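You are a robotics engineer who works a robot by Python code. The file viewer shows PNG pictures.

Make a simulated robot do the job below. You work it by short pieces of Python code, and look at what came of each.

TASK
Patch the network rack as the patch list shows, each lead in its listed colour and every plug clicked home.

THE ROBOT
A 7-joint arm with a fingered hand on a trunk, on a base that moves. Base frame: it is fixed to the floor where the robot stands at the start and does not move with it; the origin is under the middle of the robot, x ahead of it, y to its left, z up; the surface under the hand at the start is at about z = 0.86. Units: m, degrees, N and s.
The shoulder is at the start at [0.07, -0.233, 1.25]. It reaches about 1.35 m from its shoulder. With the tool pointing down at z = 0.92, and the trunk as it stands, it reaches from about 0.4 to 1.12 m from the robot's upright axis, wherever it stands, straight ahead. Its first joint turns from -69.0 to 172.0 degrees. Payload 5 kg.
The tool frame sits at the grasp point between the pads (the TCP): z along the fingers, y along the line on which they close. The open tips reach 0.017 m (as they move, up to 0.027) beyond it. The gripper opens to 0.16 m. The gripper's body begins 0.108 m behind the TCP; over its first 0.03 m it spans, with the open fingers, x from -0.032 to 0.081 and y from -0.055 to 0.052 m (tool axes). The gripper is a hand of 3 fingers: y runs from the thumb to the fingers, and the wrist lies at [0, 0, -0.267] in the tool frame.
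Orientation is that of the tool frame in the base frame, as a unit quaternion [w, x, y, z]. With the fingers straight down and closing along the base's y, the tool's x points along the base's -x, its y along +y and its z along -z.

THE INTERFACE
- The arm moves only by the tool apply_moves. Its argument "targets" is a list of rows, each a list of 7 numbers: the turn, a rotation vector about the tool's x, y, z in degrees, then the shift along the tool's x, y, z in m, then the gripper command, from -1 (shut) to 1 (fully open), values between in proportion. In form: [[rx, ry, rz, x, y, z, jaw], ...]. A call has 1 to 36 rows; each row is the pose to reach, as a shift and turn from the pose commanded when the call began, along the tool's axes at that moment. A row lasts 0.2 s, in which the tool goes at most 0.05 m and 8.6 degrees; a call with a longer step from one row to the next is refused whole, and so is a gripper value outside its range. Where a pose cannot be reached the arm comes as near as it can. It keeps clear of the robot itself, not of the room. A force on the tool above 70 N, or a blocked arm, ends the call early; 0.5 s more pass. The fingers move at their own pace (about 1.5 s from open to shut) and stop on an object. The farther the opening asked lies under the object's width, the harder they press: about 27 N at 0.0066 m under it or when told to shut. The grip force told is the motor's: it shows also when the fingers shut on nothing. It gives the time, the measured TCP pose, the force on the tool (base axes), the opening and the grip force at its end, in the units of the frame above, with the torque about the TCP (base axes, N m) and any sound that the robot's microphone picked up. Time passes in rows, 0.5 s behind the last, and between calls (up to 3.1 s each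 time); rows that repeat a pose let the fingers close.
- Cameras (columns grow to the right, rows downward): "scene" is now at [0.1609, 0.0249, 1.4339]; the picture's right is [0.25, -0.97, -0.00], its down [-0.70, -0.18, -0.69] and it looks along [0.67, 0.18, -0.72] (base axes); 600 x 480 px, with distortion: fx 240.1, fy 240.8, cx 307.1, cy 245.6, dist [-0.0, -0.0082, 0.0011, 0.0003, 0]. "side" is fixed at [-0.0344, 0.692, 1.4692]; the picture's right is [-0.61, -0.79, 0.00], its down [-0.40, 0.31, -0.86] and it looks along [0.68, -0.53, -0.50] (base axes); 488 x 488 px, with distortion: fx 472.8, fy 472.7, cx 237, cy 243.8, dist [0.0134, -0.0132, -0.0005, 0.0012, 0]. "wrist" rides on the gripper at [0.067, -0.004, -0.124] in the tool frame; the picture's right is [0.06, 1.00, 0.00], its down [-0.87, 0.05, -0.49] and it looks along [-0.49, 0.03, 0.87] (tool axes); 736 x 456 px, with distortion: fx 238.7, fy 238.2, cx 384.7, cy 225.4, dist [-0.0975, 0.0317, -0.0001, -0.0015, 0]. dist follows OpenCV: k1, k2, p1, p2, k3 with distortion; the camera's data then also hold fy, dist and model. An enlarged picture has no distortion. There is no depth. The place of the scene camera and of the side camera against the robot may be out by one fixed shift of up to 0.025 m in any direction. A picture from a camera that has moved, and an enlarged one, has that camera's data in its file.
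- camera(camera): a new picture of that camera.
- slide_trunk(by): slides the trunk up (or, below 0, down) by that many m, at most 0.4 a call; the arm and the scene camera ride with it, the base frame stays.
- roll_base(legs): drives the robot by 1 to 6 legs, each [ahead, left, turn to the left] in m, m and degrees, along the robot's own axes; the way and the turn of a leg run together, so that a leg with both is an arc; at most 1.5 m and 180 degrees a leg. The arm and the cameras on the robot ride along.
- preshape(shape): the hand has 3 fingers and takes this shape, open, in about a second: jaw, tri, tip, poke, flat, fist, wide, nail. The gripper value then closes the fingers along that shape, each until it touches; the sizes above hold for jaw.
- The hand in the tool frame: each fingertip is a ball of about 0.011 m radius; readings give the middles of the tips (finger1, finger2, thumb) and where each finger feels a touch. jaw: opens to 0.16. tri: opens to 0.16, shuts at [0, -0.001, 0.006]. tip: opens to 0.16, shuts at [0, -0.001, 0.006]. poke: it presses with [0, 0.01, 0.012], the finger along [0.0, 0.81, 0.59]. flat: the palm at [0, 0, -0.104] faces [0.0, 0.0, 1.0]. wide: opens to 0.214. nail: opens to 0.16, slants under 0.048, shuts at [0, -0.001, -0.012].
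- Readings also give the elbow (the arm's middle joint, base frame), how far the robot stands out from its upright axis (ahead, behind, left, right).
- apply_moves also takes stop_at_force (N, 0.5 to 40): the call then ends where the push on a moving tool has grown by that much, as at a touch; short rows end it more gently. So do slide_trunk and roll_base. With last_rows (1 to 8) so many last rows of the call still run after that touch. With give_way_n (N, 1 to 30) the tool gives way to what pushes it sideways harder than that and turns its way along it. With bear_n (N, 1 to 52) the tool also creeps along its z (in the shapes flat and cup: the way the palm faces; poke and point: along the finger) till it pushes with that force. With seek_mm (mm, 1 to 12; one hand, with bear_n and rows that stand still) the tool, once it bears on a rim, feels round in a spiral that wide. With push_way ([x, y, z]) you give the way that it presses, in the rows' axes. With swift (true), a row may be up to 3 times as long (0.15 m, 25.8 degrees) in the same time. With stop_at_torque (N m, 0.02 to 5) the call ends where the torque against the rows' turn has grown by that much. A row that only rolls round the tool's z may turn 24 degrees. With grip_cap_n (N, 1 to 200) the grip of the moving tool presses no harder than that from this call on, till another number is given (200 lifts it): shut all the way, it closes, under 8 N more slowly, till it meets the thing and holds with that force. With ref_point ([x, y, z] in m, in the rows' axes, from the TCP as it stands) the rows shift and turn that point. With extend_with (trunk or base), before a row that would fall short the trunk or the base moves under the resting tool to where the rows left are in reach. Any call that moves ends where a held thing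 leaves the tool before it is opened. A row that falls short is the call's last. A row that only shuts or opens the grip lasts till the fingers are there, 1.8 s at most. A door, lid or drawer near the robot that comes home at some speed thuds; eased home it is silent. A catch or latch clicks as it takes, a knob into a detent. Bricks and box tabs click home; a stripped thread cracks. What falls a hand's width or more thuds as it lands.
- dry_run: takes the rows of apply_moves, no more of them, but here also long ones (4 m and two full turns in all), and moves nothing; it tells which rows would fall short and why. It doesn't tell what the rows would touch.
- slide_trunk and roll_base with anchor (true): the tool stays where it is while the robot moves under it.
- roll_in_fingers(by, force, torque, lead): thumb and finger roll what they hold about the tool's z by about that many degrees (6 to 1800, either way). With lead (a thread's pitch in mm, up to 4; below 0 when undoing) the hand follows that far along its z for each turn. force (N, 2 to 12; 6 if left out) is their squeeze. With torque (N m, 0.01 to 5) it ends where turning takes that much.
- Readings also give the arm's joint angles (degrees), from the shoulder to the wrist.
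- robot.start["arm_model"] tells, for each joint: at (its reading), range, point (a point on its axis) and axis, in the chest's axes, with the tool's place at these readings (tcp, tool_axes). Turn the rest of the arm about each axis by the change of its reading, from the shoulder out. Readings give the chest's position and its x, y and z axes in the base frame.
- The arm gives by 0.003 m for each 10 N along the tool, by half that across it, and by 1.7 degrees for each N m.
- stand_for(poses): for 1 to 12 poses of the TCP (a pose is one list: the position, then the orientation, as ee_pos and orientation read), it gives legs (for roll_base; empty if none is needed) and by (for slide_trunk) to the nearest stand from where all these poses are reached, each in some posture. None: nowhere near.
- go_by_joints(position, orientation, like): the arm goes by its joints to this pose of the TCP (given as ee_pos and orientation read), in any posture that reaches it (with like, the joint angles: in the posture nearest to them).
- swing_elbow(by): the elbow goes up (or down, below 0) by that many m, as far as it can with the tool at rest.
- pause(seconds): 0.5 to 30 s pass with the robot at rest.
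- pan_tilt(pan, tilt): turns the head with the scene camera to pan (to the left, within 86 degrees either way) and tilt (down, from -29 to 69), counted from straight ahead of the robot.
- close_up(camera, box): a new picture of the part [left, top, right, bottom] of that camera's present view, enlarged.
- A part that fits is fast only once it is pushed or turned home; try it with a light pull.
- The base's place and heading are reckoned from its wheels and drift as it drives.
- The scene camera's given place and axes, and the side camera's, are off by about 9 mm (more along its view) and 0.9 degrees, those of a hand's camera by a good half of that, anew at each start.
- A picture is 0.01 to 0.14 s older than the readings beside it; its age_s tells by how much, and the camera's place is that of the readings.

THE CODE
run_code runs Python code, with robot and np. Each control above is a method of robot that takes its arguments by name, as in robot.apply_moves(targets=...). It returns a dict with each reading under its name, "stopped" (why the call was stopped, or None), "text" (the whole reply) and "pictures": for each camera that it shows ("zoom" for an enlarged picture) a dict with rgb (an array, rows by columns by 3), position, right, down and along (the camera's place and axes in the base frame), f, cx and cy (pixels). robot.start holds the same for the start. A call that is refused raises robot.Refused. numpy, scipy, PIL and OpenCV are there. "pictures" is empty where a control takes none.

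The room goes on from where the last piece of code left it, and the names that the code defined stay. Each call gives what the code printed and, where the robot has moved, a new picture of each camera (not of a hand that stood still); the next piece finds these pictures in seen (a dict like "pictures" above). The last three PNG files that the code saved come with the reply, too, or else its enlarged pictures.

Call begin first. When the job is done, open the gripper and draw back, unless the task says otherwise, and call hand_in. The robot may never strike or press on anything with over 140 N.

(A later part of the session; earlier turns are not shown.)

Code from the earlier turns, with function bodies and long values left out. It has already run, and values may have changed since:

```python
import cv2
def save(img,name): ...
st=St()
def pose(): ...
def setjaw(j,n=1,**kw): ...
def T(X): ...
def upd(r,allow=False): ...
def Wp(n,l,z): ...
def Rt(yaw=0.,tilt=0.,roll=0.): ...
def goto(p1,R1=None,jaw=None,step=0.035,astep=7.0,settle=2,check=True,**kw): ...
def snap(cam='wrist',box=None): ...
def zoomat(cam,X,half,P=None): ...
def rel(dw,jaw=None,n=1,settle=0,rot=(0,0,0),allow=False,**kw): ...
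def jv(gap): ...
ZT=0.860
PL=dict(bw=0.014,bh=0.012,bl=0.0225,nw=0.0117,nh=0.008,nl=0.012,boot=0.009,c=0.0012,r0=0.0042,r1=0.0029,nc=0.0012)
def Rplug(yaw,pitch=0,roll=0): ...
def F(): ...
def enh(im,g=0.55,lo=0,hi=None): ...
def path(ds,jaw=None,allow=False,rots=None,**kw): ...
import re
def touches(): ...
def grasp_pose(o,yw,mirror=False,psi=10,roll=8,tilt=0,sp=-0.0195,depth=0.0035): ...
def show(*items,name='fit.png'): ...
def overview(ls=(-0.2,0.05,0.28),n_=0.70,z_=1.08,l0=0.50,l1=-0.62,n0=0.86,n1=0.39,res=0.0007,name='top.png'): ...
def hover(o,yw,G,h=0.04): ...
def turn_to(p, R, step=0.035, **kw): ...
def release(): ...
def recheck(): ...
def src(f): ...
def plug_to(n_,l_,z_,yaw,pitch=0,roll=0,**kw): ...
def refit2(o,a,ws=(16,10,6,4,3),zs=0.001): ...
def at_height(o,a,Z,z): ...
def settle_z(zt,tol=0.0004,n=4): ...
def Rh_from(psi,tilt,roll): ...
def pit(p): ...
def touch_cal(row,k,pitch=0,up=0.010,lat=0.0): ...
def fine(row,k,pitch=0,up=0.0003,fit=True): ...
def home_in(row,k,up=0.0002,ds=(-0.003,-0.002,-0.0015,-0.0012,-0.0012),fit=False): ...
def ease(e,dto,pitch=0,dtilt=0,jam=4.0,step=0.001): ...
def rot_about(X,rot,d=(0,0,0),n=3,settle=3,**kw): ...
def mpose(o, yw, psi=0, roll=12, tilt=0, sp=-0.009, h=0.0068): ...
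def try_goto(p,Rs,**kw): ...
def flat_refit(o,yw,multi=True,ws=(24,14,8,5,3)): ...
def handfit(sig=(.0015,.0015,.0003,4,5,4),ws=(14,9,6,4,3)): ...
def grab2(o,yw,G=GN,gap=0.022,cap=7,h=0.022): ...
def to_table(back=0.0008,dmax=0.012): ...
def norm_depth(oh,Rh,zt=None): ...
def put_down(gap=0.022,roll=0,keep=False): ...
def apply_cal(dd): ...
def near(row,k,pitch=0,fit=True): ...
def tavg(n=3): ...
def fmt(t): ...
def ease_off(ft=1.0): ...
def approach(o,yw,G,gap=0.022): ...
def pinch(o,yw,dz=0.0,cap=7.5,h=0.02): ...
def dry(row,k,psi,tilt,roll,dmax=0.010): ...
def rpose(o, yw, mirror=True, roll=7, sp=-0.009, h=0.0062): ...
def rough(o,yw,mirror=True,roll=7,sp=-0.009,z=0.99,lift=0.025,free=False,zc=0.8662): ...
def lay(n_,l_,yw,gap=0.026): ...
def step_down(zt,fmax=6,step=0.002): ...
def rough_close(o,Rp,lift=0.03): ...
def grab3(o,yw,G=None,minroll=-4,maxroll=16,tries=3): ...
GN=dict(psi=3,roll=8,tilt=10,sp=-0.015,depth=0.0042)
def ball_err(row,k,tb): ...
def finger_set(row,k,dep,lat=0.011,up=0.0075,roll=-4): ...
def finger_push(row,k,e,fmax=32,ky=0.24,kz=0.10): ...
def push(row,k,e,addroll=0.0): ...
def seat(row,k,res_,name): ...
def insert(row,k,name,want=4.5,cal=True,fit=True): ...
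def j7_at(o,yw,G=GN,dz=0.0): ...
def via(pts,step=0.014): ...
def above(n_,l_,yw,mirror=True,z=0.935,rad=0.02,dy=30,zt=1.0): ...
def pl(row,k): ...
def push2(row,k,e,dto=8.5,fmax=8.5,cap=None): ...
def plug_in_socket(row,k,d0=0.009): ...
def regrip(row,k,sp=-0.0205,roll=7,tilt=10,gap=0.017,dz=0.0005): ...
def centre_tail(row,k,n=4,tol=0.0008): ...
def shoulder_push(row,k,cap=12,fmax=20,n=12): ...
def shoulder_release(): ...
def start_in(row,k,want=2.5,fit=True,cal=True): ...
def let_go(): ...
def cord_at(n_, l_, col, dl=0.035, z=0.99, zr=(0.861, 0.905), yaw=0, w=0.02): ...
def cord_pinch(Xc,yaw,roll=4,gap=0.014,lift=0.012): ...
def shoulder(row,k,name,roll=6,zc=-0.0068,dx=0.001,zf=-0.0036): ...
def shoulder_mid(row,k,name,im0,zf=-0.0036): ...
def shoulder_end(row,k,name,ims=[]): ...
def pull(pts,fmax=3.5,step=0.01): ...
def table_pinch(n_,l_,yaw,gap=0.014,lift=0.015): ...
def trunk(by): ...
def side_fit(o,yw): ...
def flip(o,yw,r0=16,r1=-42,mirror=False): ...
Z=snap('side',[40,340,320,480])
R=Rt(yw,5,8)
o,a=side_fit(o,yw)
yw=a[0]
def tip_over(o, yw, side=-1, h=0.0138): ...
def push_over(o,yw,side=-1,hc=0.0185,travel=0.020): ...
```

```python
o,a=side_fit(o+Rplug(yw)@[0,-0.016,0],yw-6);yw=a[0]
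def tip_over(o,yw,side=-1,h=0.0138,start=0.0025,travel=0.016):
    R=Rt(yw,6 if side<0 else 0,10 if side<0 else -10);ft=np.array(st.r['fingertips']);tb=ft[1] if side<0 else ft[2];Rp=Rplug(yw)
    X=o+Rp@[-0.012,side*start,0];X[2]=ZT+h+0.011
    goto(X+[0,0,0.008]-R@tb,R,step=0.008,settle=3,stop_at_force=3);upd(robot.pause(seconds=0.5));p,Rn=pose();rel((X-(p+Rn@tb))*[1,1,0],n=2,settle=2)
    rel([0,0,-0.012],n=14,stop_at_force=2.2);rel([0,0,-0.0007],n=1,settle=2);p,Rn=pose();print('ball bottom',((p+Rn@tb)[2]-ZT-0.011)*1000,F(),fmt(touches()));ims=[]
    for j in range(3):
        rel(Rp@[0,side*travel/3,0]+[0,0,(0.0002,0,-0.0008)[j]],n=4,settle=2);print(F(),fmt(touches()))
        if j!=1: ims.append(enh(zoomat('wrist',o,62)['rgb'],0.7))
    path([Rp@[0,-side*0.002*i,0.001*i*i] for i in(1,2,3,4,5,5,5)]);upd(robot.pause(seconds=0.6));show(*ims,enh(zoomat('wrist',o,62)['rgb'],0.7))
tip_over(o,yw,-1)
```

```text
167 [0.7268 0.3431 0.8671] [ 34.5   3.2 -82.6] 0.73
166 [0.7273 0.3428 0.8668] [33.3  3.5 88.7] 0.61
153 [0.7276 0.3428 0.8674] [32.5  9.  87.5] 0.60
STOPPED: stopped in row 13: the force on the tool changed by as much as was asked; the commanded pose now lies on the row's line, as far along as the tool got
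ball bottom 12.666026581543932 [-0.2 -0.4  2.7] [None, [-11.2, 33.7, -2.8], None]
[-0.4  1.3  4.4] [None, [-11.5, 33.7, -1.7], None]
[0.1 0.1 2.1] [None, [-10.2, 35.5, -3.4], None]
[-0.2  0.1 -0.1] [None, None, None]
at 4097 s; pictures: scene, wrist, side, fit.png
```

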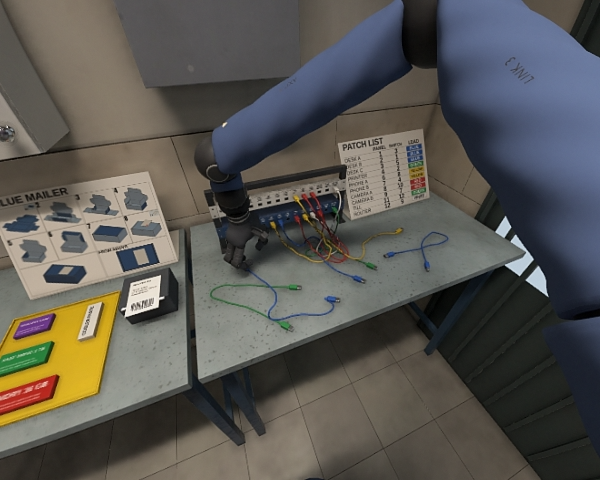

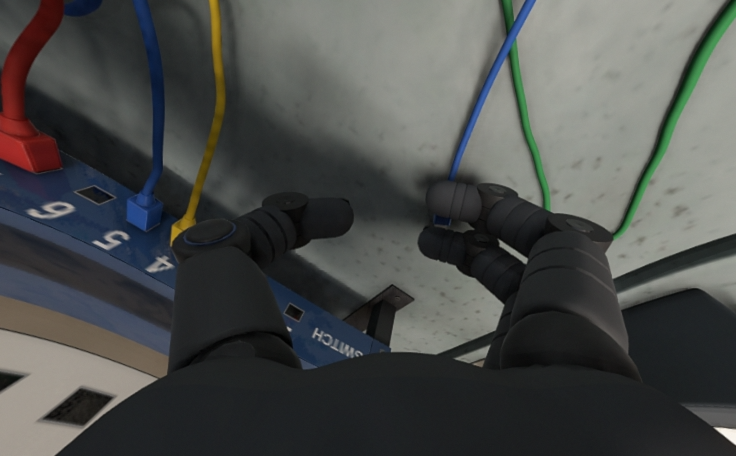

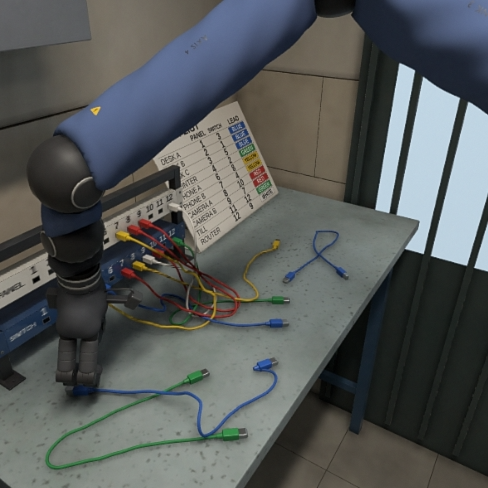

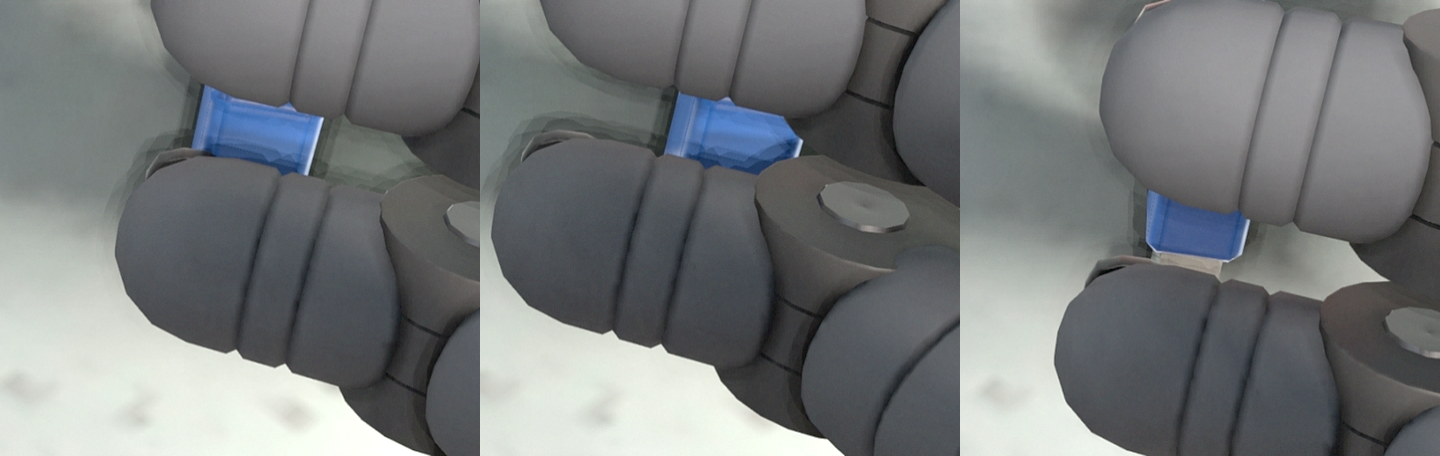

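```python
import inspect
print(o,T(o),yw,pose()[0],T(pose()[0]))
o_,a_=side_fit(o,yw);print(T(o_),a_)
save(snap()['rgb'],'w.png')
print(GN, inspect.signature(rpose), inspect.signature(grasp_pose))
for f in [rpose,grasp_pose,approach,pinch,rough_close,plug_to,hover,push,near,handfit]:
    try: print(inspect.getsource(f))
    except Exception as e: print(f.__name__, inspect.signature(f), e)
```

```text
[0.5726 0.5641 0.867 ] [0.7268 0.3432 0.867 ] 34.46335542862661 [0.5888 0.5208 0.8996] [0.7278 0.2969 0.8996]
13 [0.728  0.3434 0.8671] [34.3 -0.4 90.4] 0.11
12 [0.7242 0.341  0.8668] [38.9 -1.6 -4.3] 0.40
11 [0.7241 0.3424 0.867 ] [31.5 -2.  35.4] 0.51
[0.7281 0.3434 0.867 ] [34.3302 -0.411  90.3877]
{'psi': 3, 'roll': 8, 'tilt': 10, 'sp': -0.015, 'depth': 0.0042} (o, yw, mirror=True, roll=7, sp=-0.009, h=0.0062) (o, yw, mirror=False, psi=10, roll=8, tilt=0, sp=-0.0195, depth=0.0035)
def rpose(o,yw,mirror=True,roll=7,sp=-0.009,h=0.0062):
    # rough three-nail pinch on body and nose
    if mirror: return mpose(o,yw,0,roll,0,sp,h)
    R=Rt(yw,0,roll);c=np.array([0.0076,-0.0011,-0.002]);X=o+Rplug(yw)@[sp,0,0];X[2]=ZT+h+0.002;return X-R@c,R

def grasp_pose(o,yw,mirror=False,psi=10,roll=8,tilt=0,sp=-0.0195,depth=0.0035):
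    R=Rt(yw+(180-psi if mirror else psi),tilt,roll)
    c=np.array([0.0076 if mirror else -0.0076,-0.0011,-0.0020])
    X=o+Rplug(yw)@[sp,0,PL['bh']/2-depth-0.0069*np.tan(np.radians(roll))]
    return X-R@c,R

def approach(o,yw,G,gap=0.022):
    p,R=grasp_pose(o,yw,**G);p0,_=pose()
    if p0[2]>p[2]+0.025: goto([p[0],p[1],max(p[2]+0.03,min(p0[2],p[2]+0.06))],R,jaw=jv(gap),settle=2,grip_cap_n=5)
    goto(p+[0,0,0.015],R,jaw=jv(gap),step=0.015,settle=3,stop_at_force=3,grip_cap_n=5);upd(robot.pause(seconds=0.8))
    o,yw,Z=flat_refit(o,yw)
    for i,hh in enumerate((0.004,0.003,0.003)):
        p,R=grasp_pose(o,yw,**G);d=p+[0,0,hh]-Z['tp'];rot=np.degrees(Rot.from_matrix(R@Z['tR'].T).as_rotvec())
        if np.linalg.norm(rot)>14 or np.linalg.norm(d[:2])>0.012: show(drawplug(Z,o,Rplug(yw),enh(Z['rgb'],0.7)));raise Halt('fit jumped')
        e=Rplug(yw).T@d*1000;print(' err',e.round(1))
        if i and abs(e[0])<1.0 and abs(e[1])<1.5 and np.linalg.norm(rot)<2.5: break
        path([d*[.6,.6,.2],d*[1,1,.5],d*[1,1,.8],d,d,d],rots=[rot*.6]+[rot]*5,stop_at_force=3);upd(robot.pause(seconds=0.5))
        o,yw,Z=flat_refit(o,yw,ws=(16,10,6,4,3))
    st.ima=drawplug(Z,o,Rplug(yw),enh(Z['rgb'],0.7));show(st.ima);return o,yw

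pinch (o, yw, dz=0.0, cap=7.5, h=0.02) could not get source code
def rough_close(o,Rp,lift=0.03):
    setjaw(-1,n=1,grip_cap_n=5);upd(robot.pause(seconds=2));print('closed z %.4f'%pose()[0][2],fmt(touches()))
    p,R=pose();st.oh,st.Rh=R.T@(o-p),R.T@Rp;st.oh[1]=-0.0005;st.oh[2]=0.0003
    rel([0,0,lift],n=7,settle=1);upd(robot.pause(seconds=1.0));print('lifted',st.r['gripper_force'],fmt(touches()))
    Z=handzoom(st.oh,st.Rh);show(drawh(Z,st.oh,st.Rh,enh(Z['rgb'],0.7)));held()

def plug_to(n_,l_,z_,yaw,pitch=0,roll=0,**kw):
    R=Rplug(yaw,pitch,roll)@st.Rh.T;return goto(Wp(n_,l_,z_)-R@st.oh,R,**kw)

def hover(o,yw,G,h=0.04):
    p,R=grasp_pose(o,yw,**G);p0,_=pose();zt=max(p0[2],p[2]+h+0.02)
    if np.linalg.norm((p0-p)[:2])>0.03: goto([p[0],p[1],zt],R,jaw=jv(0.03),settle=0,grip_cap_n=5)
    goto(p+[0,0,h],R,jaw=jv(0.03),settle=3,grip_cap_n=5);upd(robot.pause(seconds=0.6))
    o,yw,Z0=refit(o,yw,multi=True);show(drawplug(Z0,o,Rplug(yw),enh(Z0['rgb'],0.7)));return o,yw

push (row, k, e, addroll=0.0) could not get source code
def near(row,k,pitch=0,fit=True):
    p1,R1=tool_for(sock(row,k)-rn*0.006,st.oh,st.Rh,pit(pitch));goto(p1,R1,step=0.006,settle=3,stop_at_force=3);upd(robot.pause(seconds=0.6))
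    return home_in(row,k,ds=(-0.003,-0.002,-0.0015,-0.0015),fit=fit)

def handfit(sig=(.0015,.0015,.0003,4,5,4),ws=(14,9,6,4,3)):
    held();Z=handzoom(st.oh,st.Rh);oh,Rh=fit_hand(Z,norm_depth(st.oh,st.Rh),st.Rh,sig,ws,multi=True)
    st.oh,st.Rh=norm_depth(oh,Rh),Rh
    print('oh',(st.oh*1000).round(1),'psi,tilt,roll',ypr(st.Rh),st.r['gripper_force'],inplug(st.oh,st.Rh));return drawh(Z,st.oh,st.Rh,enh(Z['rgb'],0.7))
at 4097 s; pictures: fit.png, w.png
```

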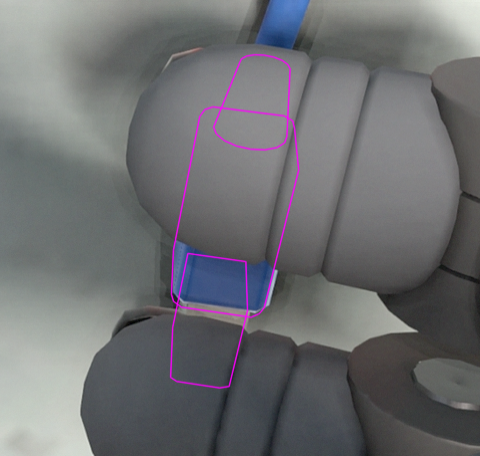

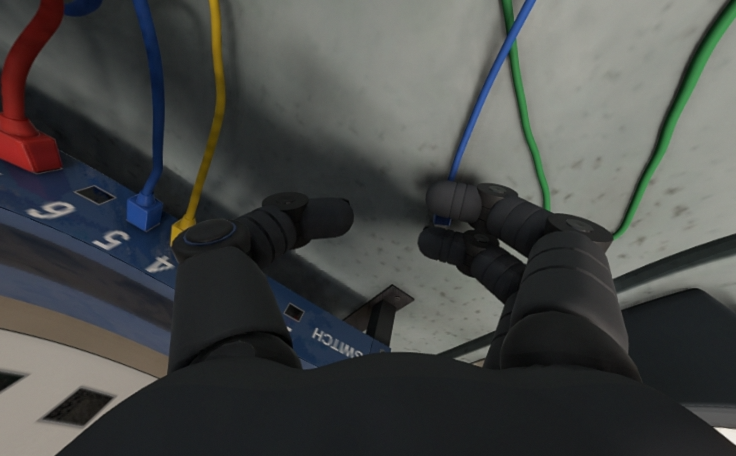

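```python
p,R=rpose(o,yw,False,7,-0.011);goto([p[0],p[1],0.90],R,jaw=jv(0.04),settle=3,stop_at_force=4);upd(robot.pause(seconds=0.8))
o_,a_=side_fit(o,yw);print(T(o_),a_)
Z=zoomat('wrist',o,62);save(enh(Z['rgb'],0.7),'z.png')
print(PL)
rel([0,0,0.1],n=5)
overview(ls=(0.30,0.05,-0.2))
```

```text
185 [0.7282 0.3417 0.8662] [34.6  0.4 91.2] 0.60
184 [0.7281 0.3417 0.8661] [ 34.6   0.  -88.8] 0.59
135 [0.728  0.3418 0.8686] [35.3 10.9 77.5] 0.50
[0.7279 0.3416 0.867 ] [34.5863  0.3644 91.1625]
{'bw': 0.0138, 'bh': 0.012, 'bl': 0.0236, 'nw': 0.0117, 'nh': 0.0079, 'nl': 0.013, 'boot': 0.009, 'c': 0.0015, 'r0': 0.0045, 'r1': 0.003, 'nc': 0.0013}
at 4112 s; pictures: scene, wrist, side, fit.png, z.png, top.png
```

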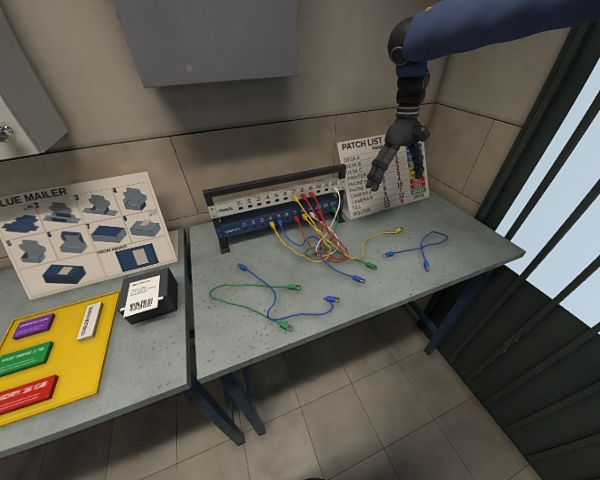

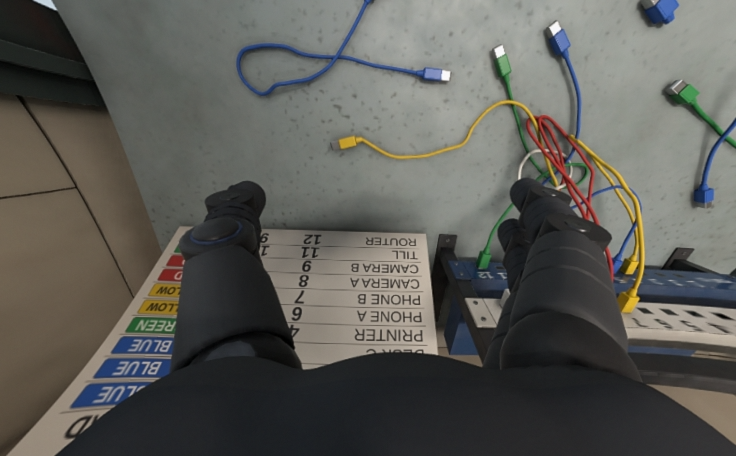

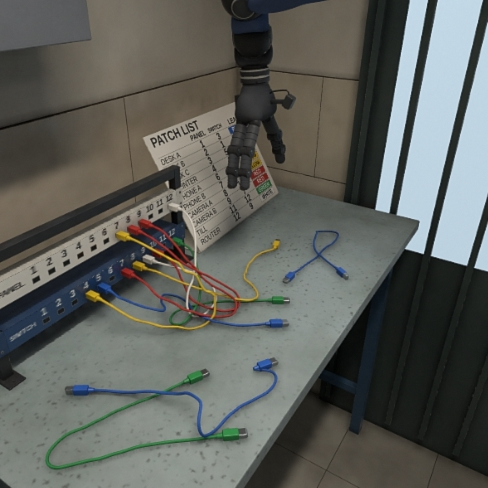

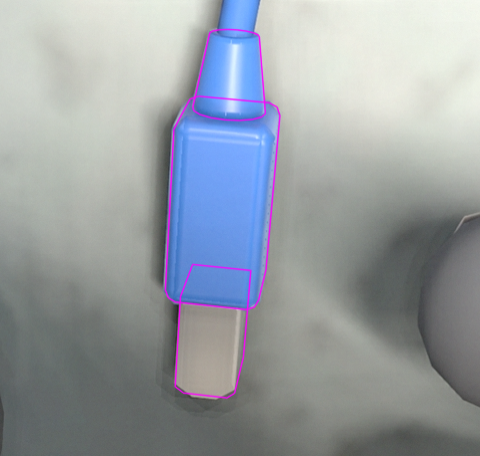

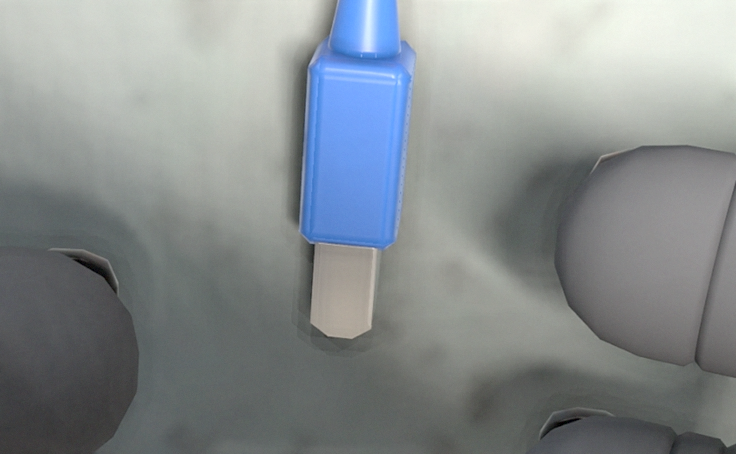

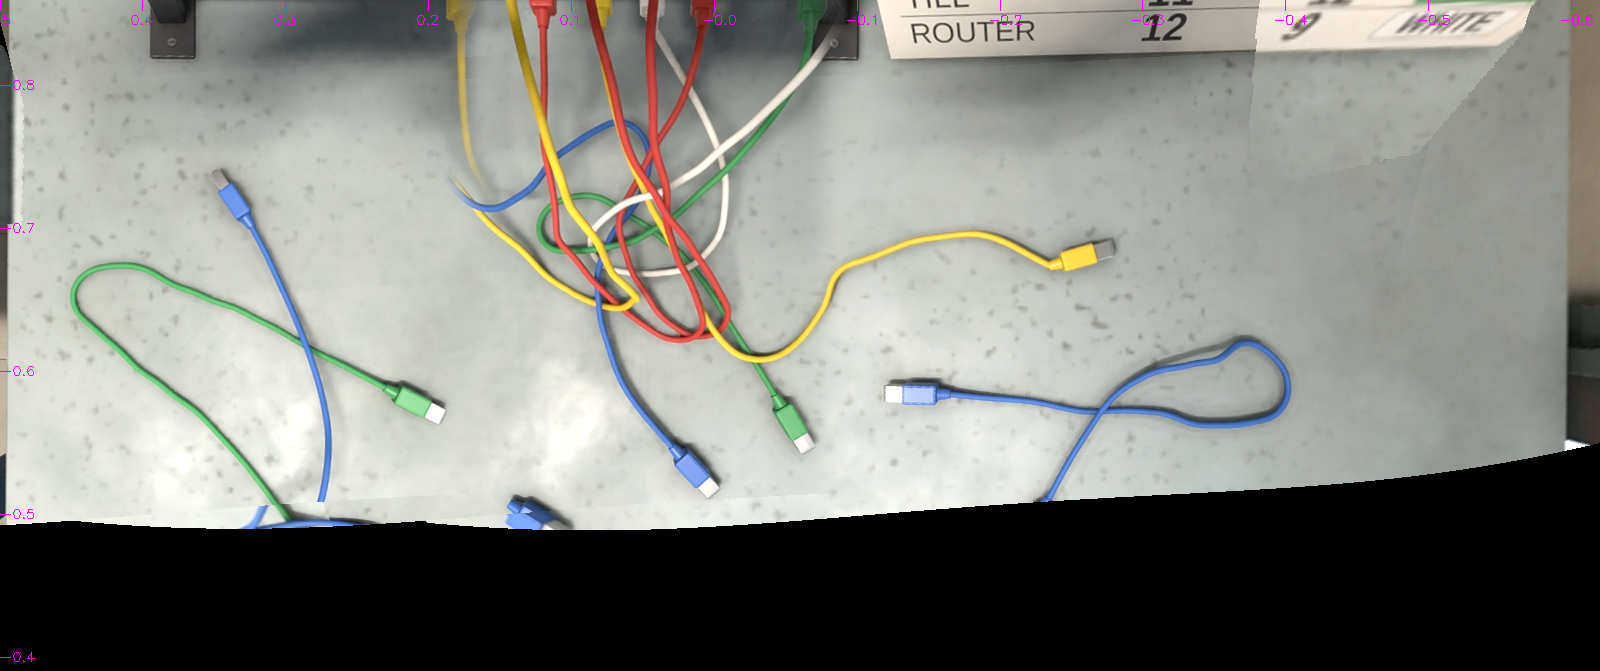

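```python
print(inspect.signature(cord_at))
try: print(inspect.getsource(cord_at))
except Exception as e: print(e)
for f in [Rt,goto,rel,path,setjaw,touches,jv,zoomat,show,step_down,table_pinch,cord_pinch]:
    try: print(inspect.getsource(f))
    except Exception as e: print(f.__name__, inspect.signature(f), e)
o=o_.copy();yw=a_[0]
upd(robot.preshape(shape='jaw'));st.jaw=1
setjaw(-0.1,n=2,grip_cap_n=30);upd(robot.pause(seconds=1));ft=np.array(st.r['fingertips']);print(ft)
R=Rt(30,0,-14);print([(R@f)[2] for f in ft])
X=Wp(0.678,0.312,ZT+0.05)
turn_to(X+[0,0,0.08]-R@ft[2],R);goto(X-R@ft[2],R,settle=3,stop_at_force=4);upd(robot.pause(seconds=0.8))
show(enh(zoomat('wrist',Wp(0.695,0.32,ZT),110)['rgb'],0.7))
```

```text
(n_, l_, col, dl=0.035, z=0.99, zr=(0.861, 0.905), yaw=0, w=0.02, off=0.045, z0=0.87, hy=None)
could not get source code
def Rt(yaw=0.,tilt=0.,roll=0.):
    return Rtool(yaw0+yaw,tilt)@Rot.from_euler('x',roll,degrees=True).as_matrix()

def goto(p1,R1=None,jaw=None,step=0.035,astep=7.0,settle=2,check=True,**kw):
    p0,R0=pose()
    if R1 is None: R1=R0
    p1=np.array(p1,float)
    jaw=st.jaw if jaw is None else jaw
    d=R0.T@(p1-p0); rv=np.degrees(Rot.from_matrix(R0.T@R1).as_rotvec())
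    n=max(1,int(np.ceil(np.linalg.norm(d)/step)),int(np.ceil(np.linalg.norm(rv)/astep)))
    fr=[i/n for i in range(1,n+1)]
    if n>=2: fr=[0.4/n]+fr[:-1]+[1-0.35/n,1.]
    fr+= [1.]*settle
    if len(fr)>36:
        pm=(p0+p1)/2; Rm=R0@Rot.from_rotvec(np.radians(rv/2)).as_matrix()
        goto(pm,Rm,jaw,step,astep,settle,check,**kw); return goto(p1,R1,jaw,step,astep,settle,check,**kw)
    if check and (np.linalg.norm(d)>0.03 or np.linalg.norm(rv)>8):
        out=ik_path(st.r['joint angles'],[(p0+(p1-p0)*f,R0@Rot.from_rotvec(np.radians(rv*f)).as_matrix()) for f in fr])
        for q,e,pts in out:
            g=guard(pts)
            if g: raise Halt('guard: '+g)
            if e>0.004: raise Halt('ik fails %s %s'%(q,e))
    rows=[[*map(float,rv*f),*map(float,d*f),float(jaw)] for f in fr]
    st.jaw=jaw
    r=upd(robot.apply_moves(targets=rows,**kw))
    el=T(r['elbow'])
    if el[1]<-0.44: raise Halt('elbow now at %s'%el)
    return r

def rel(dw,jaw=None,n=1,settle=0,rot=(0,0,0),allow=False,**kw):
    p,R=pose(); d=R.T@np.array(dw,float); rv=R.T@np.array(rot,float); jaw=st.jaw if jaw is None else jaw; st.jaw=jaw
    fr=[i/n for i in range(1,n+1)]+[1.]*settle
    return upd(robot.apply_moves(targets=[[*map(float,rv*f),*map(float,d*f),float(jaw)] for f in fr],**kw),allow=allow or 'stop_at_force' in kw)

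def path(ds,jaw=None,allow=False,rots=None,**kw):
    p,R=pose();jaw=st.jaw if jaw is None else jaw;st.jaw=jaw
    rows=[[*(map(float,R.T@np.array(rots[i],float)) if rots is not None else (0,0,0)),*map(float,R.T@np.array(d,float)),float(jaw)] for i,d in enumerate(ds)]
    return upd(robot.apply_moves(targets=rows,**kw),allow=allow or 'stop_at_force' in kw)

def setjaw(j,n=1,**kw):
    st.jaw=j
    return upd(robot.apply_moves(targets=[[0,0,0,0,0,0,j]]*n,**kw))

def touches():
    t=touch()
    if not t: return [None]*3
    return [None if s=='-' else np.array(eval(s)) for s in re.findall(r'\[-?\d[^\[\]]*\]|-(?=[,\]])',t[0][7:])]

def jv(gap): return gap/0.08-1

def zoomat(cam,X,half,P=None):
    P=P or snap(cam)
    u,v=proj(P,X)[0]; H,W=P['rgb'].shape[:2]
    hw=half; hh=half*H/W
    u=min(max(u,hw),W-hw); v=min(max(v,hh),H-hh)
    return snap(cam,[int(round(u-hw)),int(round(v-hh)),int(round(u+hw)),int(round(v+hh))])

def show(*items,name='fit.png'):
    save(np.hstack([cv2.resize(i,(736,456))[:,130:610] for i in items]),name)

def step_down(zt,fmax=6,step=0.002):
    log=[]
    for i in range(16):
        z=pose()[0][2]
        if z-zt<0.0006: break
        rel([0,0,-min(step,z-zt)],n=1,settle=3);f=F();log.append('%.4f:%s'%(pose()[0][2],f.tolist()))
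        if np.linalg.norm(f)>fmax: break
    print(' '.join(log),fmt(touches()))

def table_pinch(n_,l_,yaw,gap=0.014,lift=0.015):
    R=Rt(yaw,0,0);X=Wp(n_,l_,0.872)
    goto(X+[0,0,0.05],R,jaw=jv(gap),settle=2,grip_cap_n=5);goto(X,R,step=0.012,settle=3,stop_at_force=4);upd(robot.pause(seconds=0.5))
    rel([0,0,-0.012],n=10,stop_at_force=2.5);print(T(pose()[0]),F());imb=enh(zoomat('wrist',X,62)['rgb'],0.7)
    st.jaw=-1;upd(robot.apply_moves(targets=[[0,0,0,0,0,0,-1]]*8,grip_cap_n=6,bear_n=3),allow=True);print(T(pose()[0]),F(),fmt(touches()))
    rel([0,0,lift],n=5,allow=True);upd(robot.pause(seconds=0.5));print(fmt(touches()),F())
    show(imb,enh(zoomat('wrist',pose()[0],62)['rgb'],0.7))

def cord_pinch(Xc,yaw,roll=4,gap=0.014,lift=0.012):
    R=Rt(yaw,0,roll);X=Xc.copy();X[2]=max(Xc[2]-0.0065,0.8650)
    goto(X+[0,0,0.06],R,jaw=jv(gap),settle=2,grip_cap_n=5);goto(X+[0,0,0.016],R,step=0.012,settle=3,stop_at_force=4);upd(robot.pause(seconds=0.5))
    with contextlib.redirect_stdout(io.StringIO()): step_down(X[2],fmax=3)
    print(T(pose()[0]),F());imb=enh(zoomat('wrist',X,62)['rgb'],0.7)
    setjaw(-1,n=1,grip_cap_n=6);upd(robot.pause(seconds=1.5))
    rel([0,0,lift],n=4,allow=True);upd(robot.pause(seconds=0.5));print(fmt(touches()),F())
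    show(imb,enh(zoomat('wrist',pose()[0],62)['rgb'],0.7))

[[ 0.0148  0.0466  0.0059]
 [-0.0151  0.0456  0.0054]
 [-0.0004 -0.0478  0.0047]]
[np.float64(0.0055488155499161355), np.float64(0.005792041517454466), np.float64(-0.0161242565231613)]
at 4125 s; pictures: scene, wrist, side, fit.png
```

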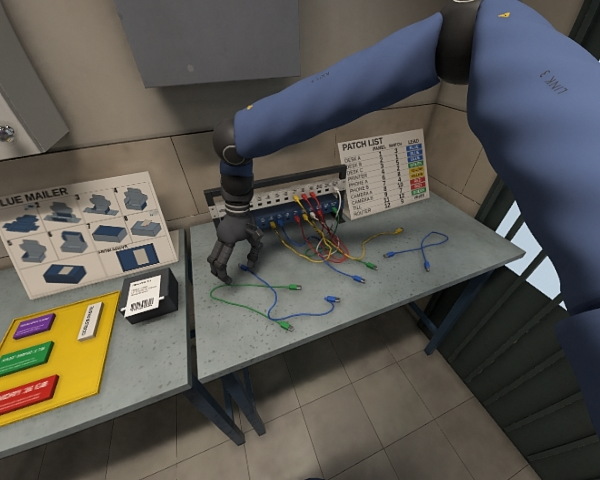

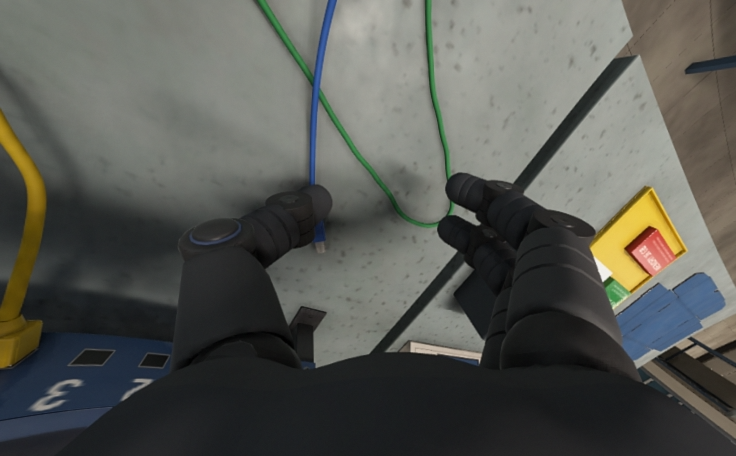

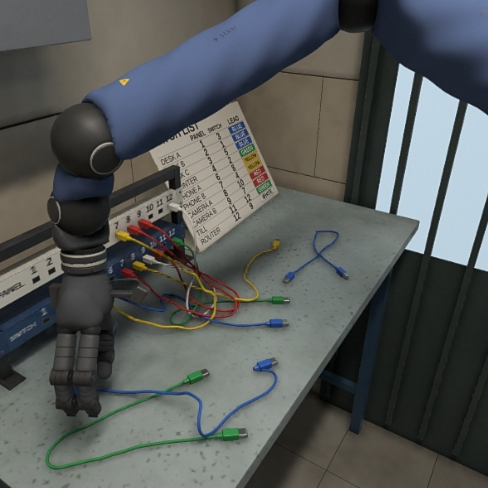

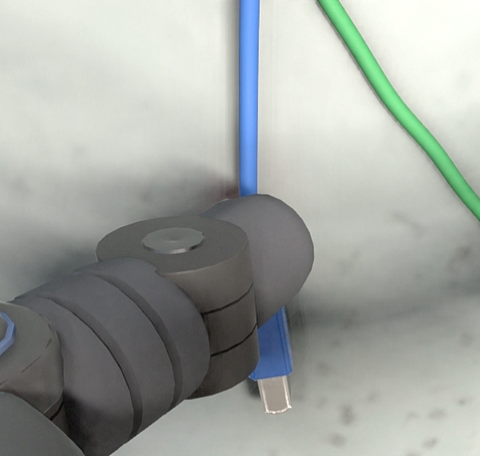

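```python
def backp(P,uv,z):
    d=P['along']+P['right']*(uv[0]-P['cx'])/P['f']+P['down']*(uv[1]-P['cy'])/P['f'];d=np.array(d);c=np.array(P['position']);return c+d*(z-c[2])/d[2]
def bluemask(im):
    im=im.astype(int);return (im[...,2]-im[...,0]>35)&(im[...,2]-im[...,1]>15)
Z=zoomat('wrist',Wp(0.685,0.315,ZT),70);m=bluemask(Z['rgb'])
for k in('along','right','down','position'): Z[k]=np.array(Z[k])
pts=[]
for v in range(10,200,20):
    u=np.nonzero(m[v])[0]
    if len(u)>5: pts.append(backp(Z,(u.mean(),v),ZT+0.005));print(v,len(u),T(pts[-1]),(Rplug(yw).T@(pts[-1]-o)*1000).round(1))
```

```text
10 31 [0.6519 0.2997 0.865 ] [-86.4   8.7  -2. ]
30 30 [0.6545 0.3009 0.865 ] [-83.5   8.1  -2. ]
50 30 [0.6572 0.3021 0.865 ] [-80.7   7.6  -2. ]
70 30 [0.6598 0.3033 0.865 ] [-77.7   7.1  -2. ]
90 30 [0.6626 0.3046 0.865 ] [-74.8   6.6  -2. ]
110 29 [0.6654 0.3058 0.865 ] [-71.8   6.   -2. ]
130 29 [0.6682 0.3071 0.865 ] [-68.7   5.5  -2. ]
150 29 [0.6711 0.3085 0.865 ] [-65.6   4.9  -2. ]
170 28 [0.674  0.3099 0.865 ] [-62.4   4.5  -2. ]
190 28 [0.6769 0.3112 0.865 ] [-59.2   3.9  -2. ]
at 4125 s; pictures: 5290_zoom.png
```

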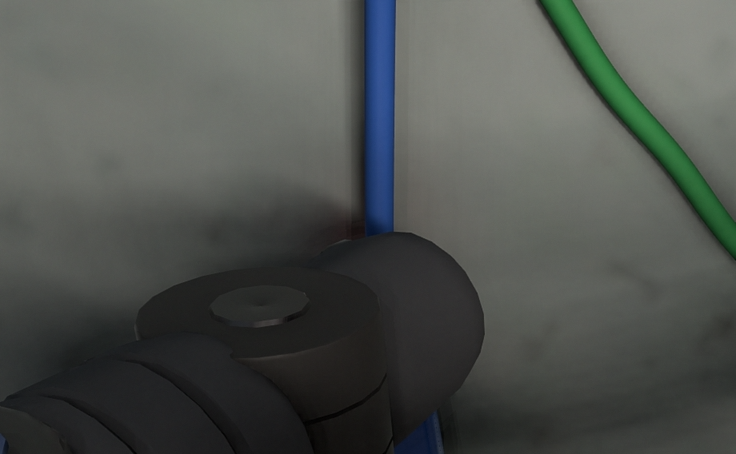

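```python
def thumb_to(X,**kw):
    p,R=pose();tb=np.array(st.r['fingertips'])[2];return goto(X-R@tb,R,**kw)
def ball(i=2):
    p,R=pose();return p+R@np.array(st.r['fingertips'])[i]
hd=25;Rc=Rplug(hd)
X=Wp(0.674,0.3099,ZT+0.024)+Rc@[0,0.0015,0]
thumb_to(X,step=0.01,settle=3,stop_at_force=3);upd(robot.pause(seconds=0.5));d=(X-ball())*[1,1,0];print(d);rel(d,n=1,settle=2)
rel([0,0,-0.012],n=12,stop_at_force=2.5);upd(robot.pause(seconds=0.5));print((ball()[2]-ZT-0.011)*1000,F(),fmt(touches()))
p,R=pose();t=touches()[2]
if t is not None: print(Rc.T@(p+R@t-ball())*1000)
show(enh(zoomat('wrist',Wp(0.70,0.325,ZT),90)['rgb'],0.7))
```

```text
[-0.0026  0.0004  0.    ]
STOPPED: stopped in row 8: the force on the tool changed by as much as was asked; the commanded pose now lies on the row's line, as far along as the tool got
6.706399532425033 [-0.5  0.2  1.2] [None, None, None]
Traceback (most recent call last):
  File "code287", line 11, in <module>
    show(enh(zoomat('wrist',Wp(0.70,0.325,ZT),90)['rgb'],0.7))
             ~~~~~~^^^^^^^^^^^^^^^^^^^^^^^^^^^^^^
  File "code18", line 7, in zoomat
    P=P or snap(cam)
           ~~~~^^^^^
  File "code18", line 5, in snap
    return fix(P) if cam=='wrist' else P
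           ~~~^^^
  File "code17", line 5, in fix
    Q=dict(P);R=Rc(P);Q['position']=P['position']+R@cam_dt;R2=R@cam_dR
                ~~^^^
TypeError: 'numpy.ndarray' object is not callable
at 4131 s; pictures: scene, wrist, side
```

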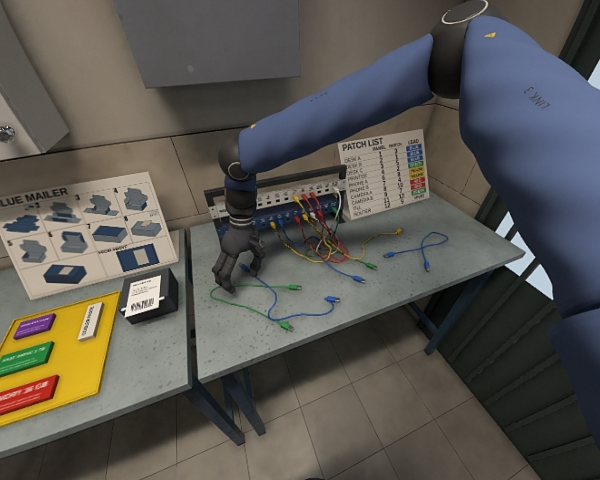

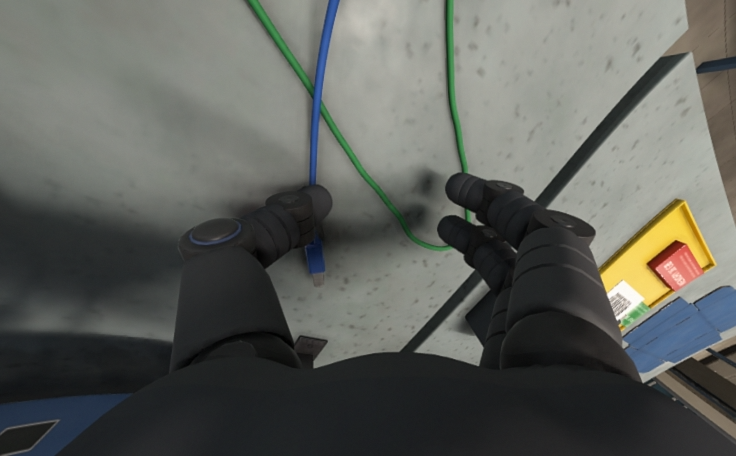

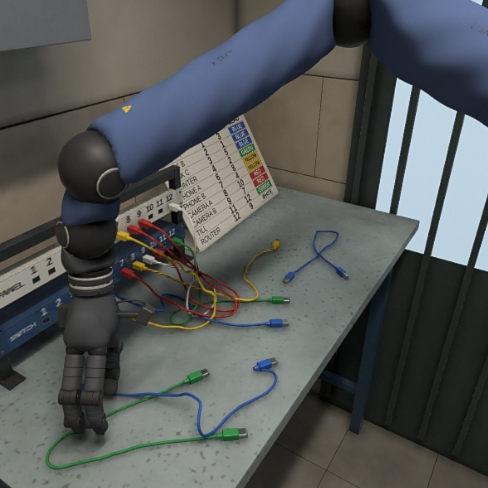

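```python
import linecache, types
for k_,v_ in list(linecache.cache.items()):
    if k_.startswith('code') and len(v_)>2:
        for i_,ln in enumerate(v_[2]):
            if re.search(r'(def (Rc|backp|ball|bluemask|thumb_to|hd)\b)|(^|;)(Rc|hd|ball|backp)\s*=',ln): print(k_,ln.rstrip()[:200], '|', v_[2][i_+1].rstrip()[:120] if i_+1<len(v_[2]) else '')
# globals used by my helpers
used={}
def names(c):
    s=set()
    import dis
    for ins in dis.get_instructions(c):
        if ins.opname=='LOAD_GLOBAL': s.add(ins.argval)
    for cc in c.co_consts:
        if isinstance(cc,types.CodeType): s|=names(cc)
    return s
for k_,v_ in list(globals().items()):
    if isinstance(v_,types.FunctionType) and v_.__code__.co_filename.startswith('code'):
        for n_ in names(v_.__code__): used.setdefault(n_,[]).append(k_)
import builtins
print(sorted(n_ for n_ in used if not hasattr(builtins,n_)))
print({k_:used.get(k_) for k_ in ('Rc','backp','ball','bluemask','thumb_to','hd','m','pts','X','Z','d','ft','f','k','u','v','t')})
```

```text
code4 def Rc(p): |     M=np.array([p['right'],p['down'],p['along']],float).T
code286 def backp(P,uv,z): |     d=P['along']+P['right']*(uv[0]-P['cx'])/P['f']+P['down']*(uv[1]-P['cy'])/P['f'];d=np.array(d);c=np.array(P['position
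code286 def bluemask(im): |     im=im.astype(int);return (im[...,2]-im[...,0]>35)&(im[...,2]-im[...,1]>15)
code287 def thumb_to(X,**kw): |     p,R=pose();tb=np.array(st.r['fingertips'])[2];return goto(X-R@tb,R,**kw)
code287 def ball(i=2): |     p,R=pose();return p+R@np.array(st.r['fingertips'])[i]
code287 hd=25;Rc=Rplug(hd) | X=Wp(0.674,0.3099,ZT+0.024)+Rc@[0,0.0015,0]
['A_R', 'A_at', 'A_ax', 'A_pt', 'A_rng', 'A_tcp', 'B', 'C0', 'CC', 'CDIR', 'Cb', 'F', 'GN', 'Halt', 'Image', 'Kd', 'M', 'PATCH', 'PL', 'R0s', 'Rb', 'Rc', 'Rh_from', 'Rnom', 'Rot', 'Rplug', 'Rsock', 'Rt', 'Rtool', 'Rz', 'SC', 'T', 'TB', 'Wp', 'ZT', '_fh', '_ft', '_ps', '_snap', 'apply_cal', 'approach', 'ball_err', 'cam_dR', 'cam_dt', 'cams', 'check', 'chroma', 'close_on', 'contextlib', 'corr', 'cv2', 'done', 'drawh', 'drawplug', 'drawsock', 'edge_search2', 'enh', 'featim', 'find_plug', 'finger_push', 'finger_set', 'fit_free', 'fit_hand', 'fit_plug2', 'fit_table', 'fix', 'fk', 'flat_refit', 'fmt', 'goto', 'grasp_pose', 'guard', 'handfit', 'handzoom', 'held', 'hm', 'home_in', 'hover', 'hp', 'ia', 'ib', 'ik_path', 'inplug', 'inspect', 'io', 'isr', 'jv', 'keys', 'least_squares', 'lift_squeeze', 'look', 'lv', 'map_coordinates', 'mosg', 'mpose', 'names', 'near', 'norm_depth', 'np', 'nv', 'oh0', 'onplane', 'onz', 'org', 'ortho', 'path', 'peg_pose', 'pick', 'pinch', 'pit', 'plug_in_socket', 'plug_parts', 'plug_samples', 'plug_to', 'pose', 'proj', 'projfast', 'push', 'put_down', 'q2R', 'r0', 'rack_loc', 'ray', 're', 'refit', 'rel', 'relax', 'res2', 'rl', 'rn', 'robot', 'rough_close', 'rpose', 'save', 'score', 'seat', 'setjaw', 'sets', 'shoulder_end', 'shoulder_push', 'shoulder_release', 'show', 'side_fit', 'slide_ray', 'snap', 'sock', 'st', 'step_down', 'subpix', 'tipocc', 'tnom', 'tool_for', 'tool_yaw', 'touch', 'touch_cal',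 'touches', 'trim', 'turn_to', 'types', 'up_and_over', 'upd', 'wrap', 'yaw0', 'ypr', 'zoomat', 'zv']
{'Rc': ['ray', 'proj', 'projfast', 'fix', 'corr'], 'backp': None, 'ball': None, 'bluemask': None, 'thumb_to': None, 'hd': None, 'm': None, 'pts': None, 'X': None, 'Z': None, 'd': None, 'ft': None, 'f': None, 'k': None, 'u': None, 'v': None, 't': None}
at 4131 s; pictures: none, as the robot has not moved
```

```python
L_=linecache.cache['code4'][2];i_=[i for i,ln in enumerate(L_) if ln.startswith('def Rc')][0];j_=i_+1
while j_<len(L_) and L_[j_].startswith(' '): j_+=1
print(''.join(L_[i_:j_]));exec(''.join(L_[i_:j_]))
Rcord=Rplug(25)
for i_ in range(8):
    rel([0,0,-0.001],n=1,settle=3);print(round((ball()[2]-ZT-0.011)*1000,1),F(),fmt(touches()))
    if F()[2]>3: break
p,R=pose();t=touches()[2]
if t is not None: print(Rcord.T@(p+R@t-ball())*1000)
show(enh(zoomat('wrist',Wp(0.70,0.325,ZT),70)['rgb'],0.7))
```

```text
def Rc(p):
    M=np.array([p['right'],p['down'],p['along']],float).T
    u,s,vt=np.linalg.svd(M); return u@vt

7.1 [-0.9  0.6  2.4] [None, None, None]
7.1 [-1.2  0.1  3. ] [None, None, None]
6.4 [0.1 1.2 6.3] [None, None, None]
at 4133 s; pictures: scene, wrist, side, fit.png
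```

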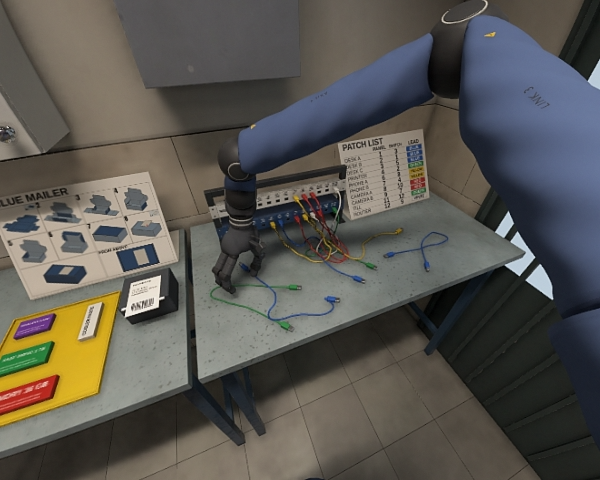

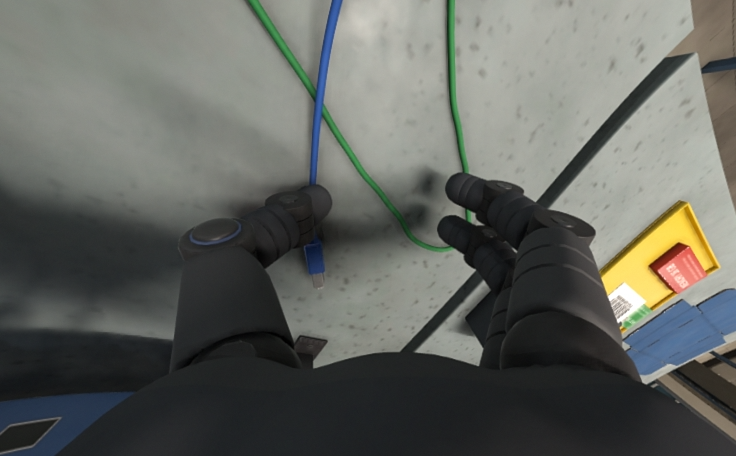

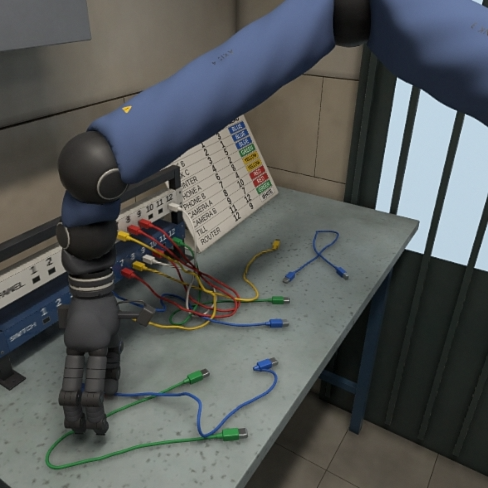

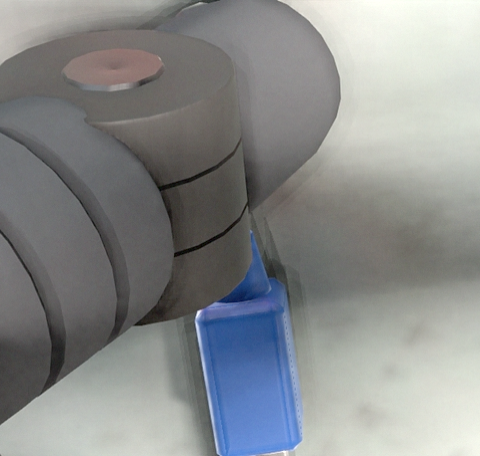

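```python
ims=[]
for i_ in range(3):
    rel(Rcord@[0,-0.003,0],n=3,settle=2);print(round((ball()[2]-ZT-0.011)*1000,1),F(),fmt(touches()))
    ims.append(enh(zoomat('wrist',Wp(0.715,0.33,ZT),70)['rgb'],0.7))
show(*ims)
```

```text
6.0 [-2.2  1.7  5.8] [None, None, None]
6.4 [-1.2  3.7  8.2] [None, None, None]
4.5 [-1.6  3.2  7. ] [None, None, None]
at 4137 s; pictures: scene, wrist, side, fit.png
```

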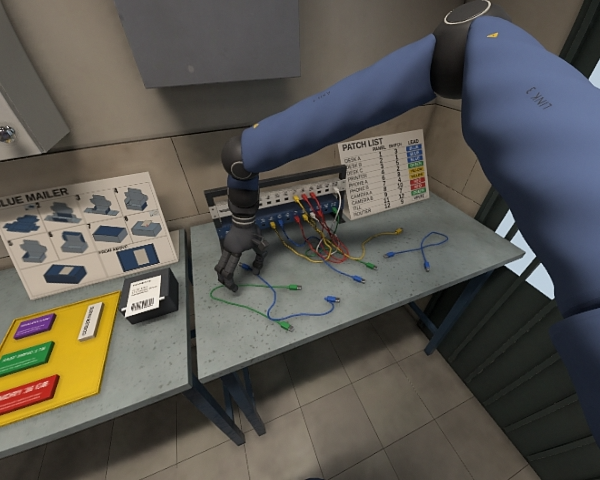

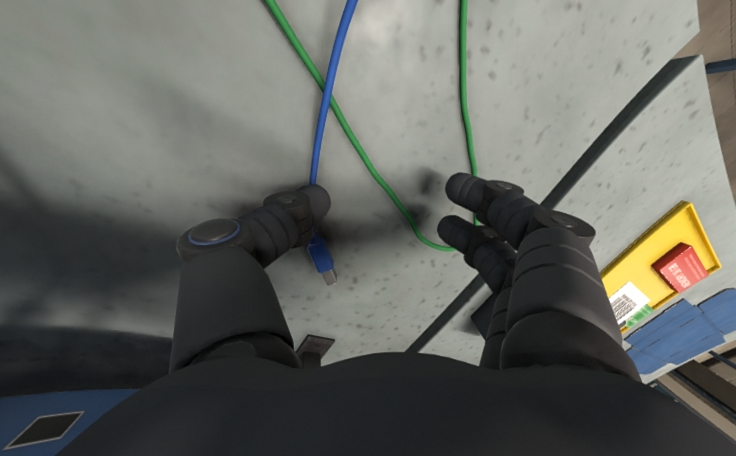

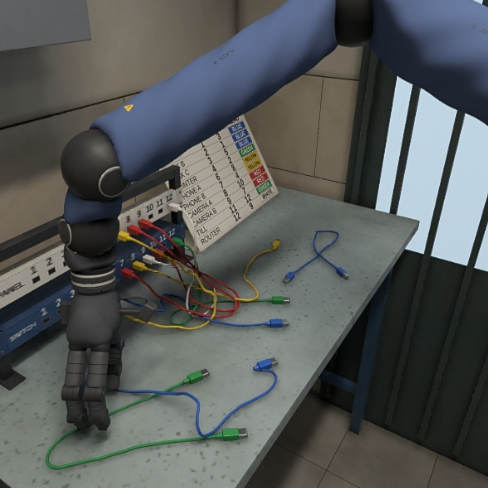

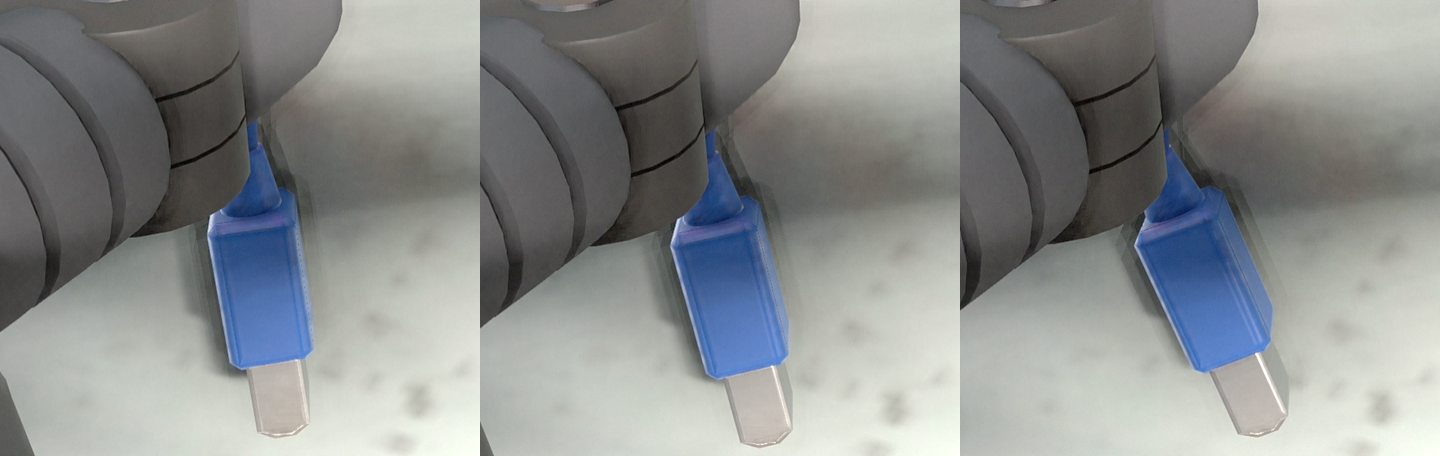

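```python
ims=[]
for i_ in range(3):
    rel(Rcord@[-0.0005,-0.003,0],n=3,settle=2);print(round((ball()[2]-ZT-0.011)*1000,1),F(),fmt(touches()))
    ims.append(enh(zoomat('wrist',Wp(0.715,0.325,ZT),70)['rgb'],0.7))
show(*ims)
```

```text
5.7 [-1.   3.8  7.4] [None, None, None]
5.2 [-1.3  3.8  7.1] [None, None, None]
6.4 [-1.3  3.9  7.7] [None, None, None]
at 4141 s; pictures: scene, wrist, side, fit.png
```

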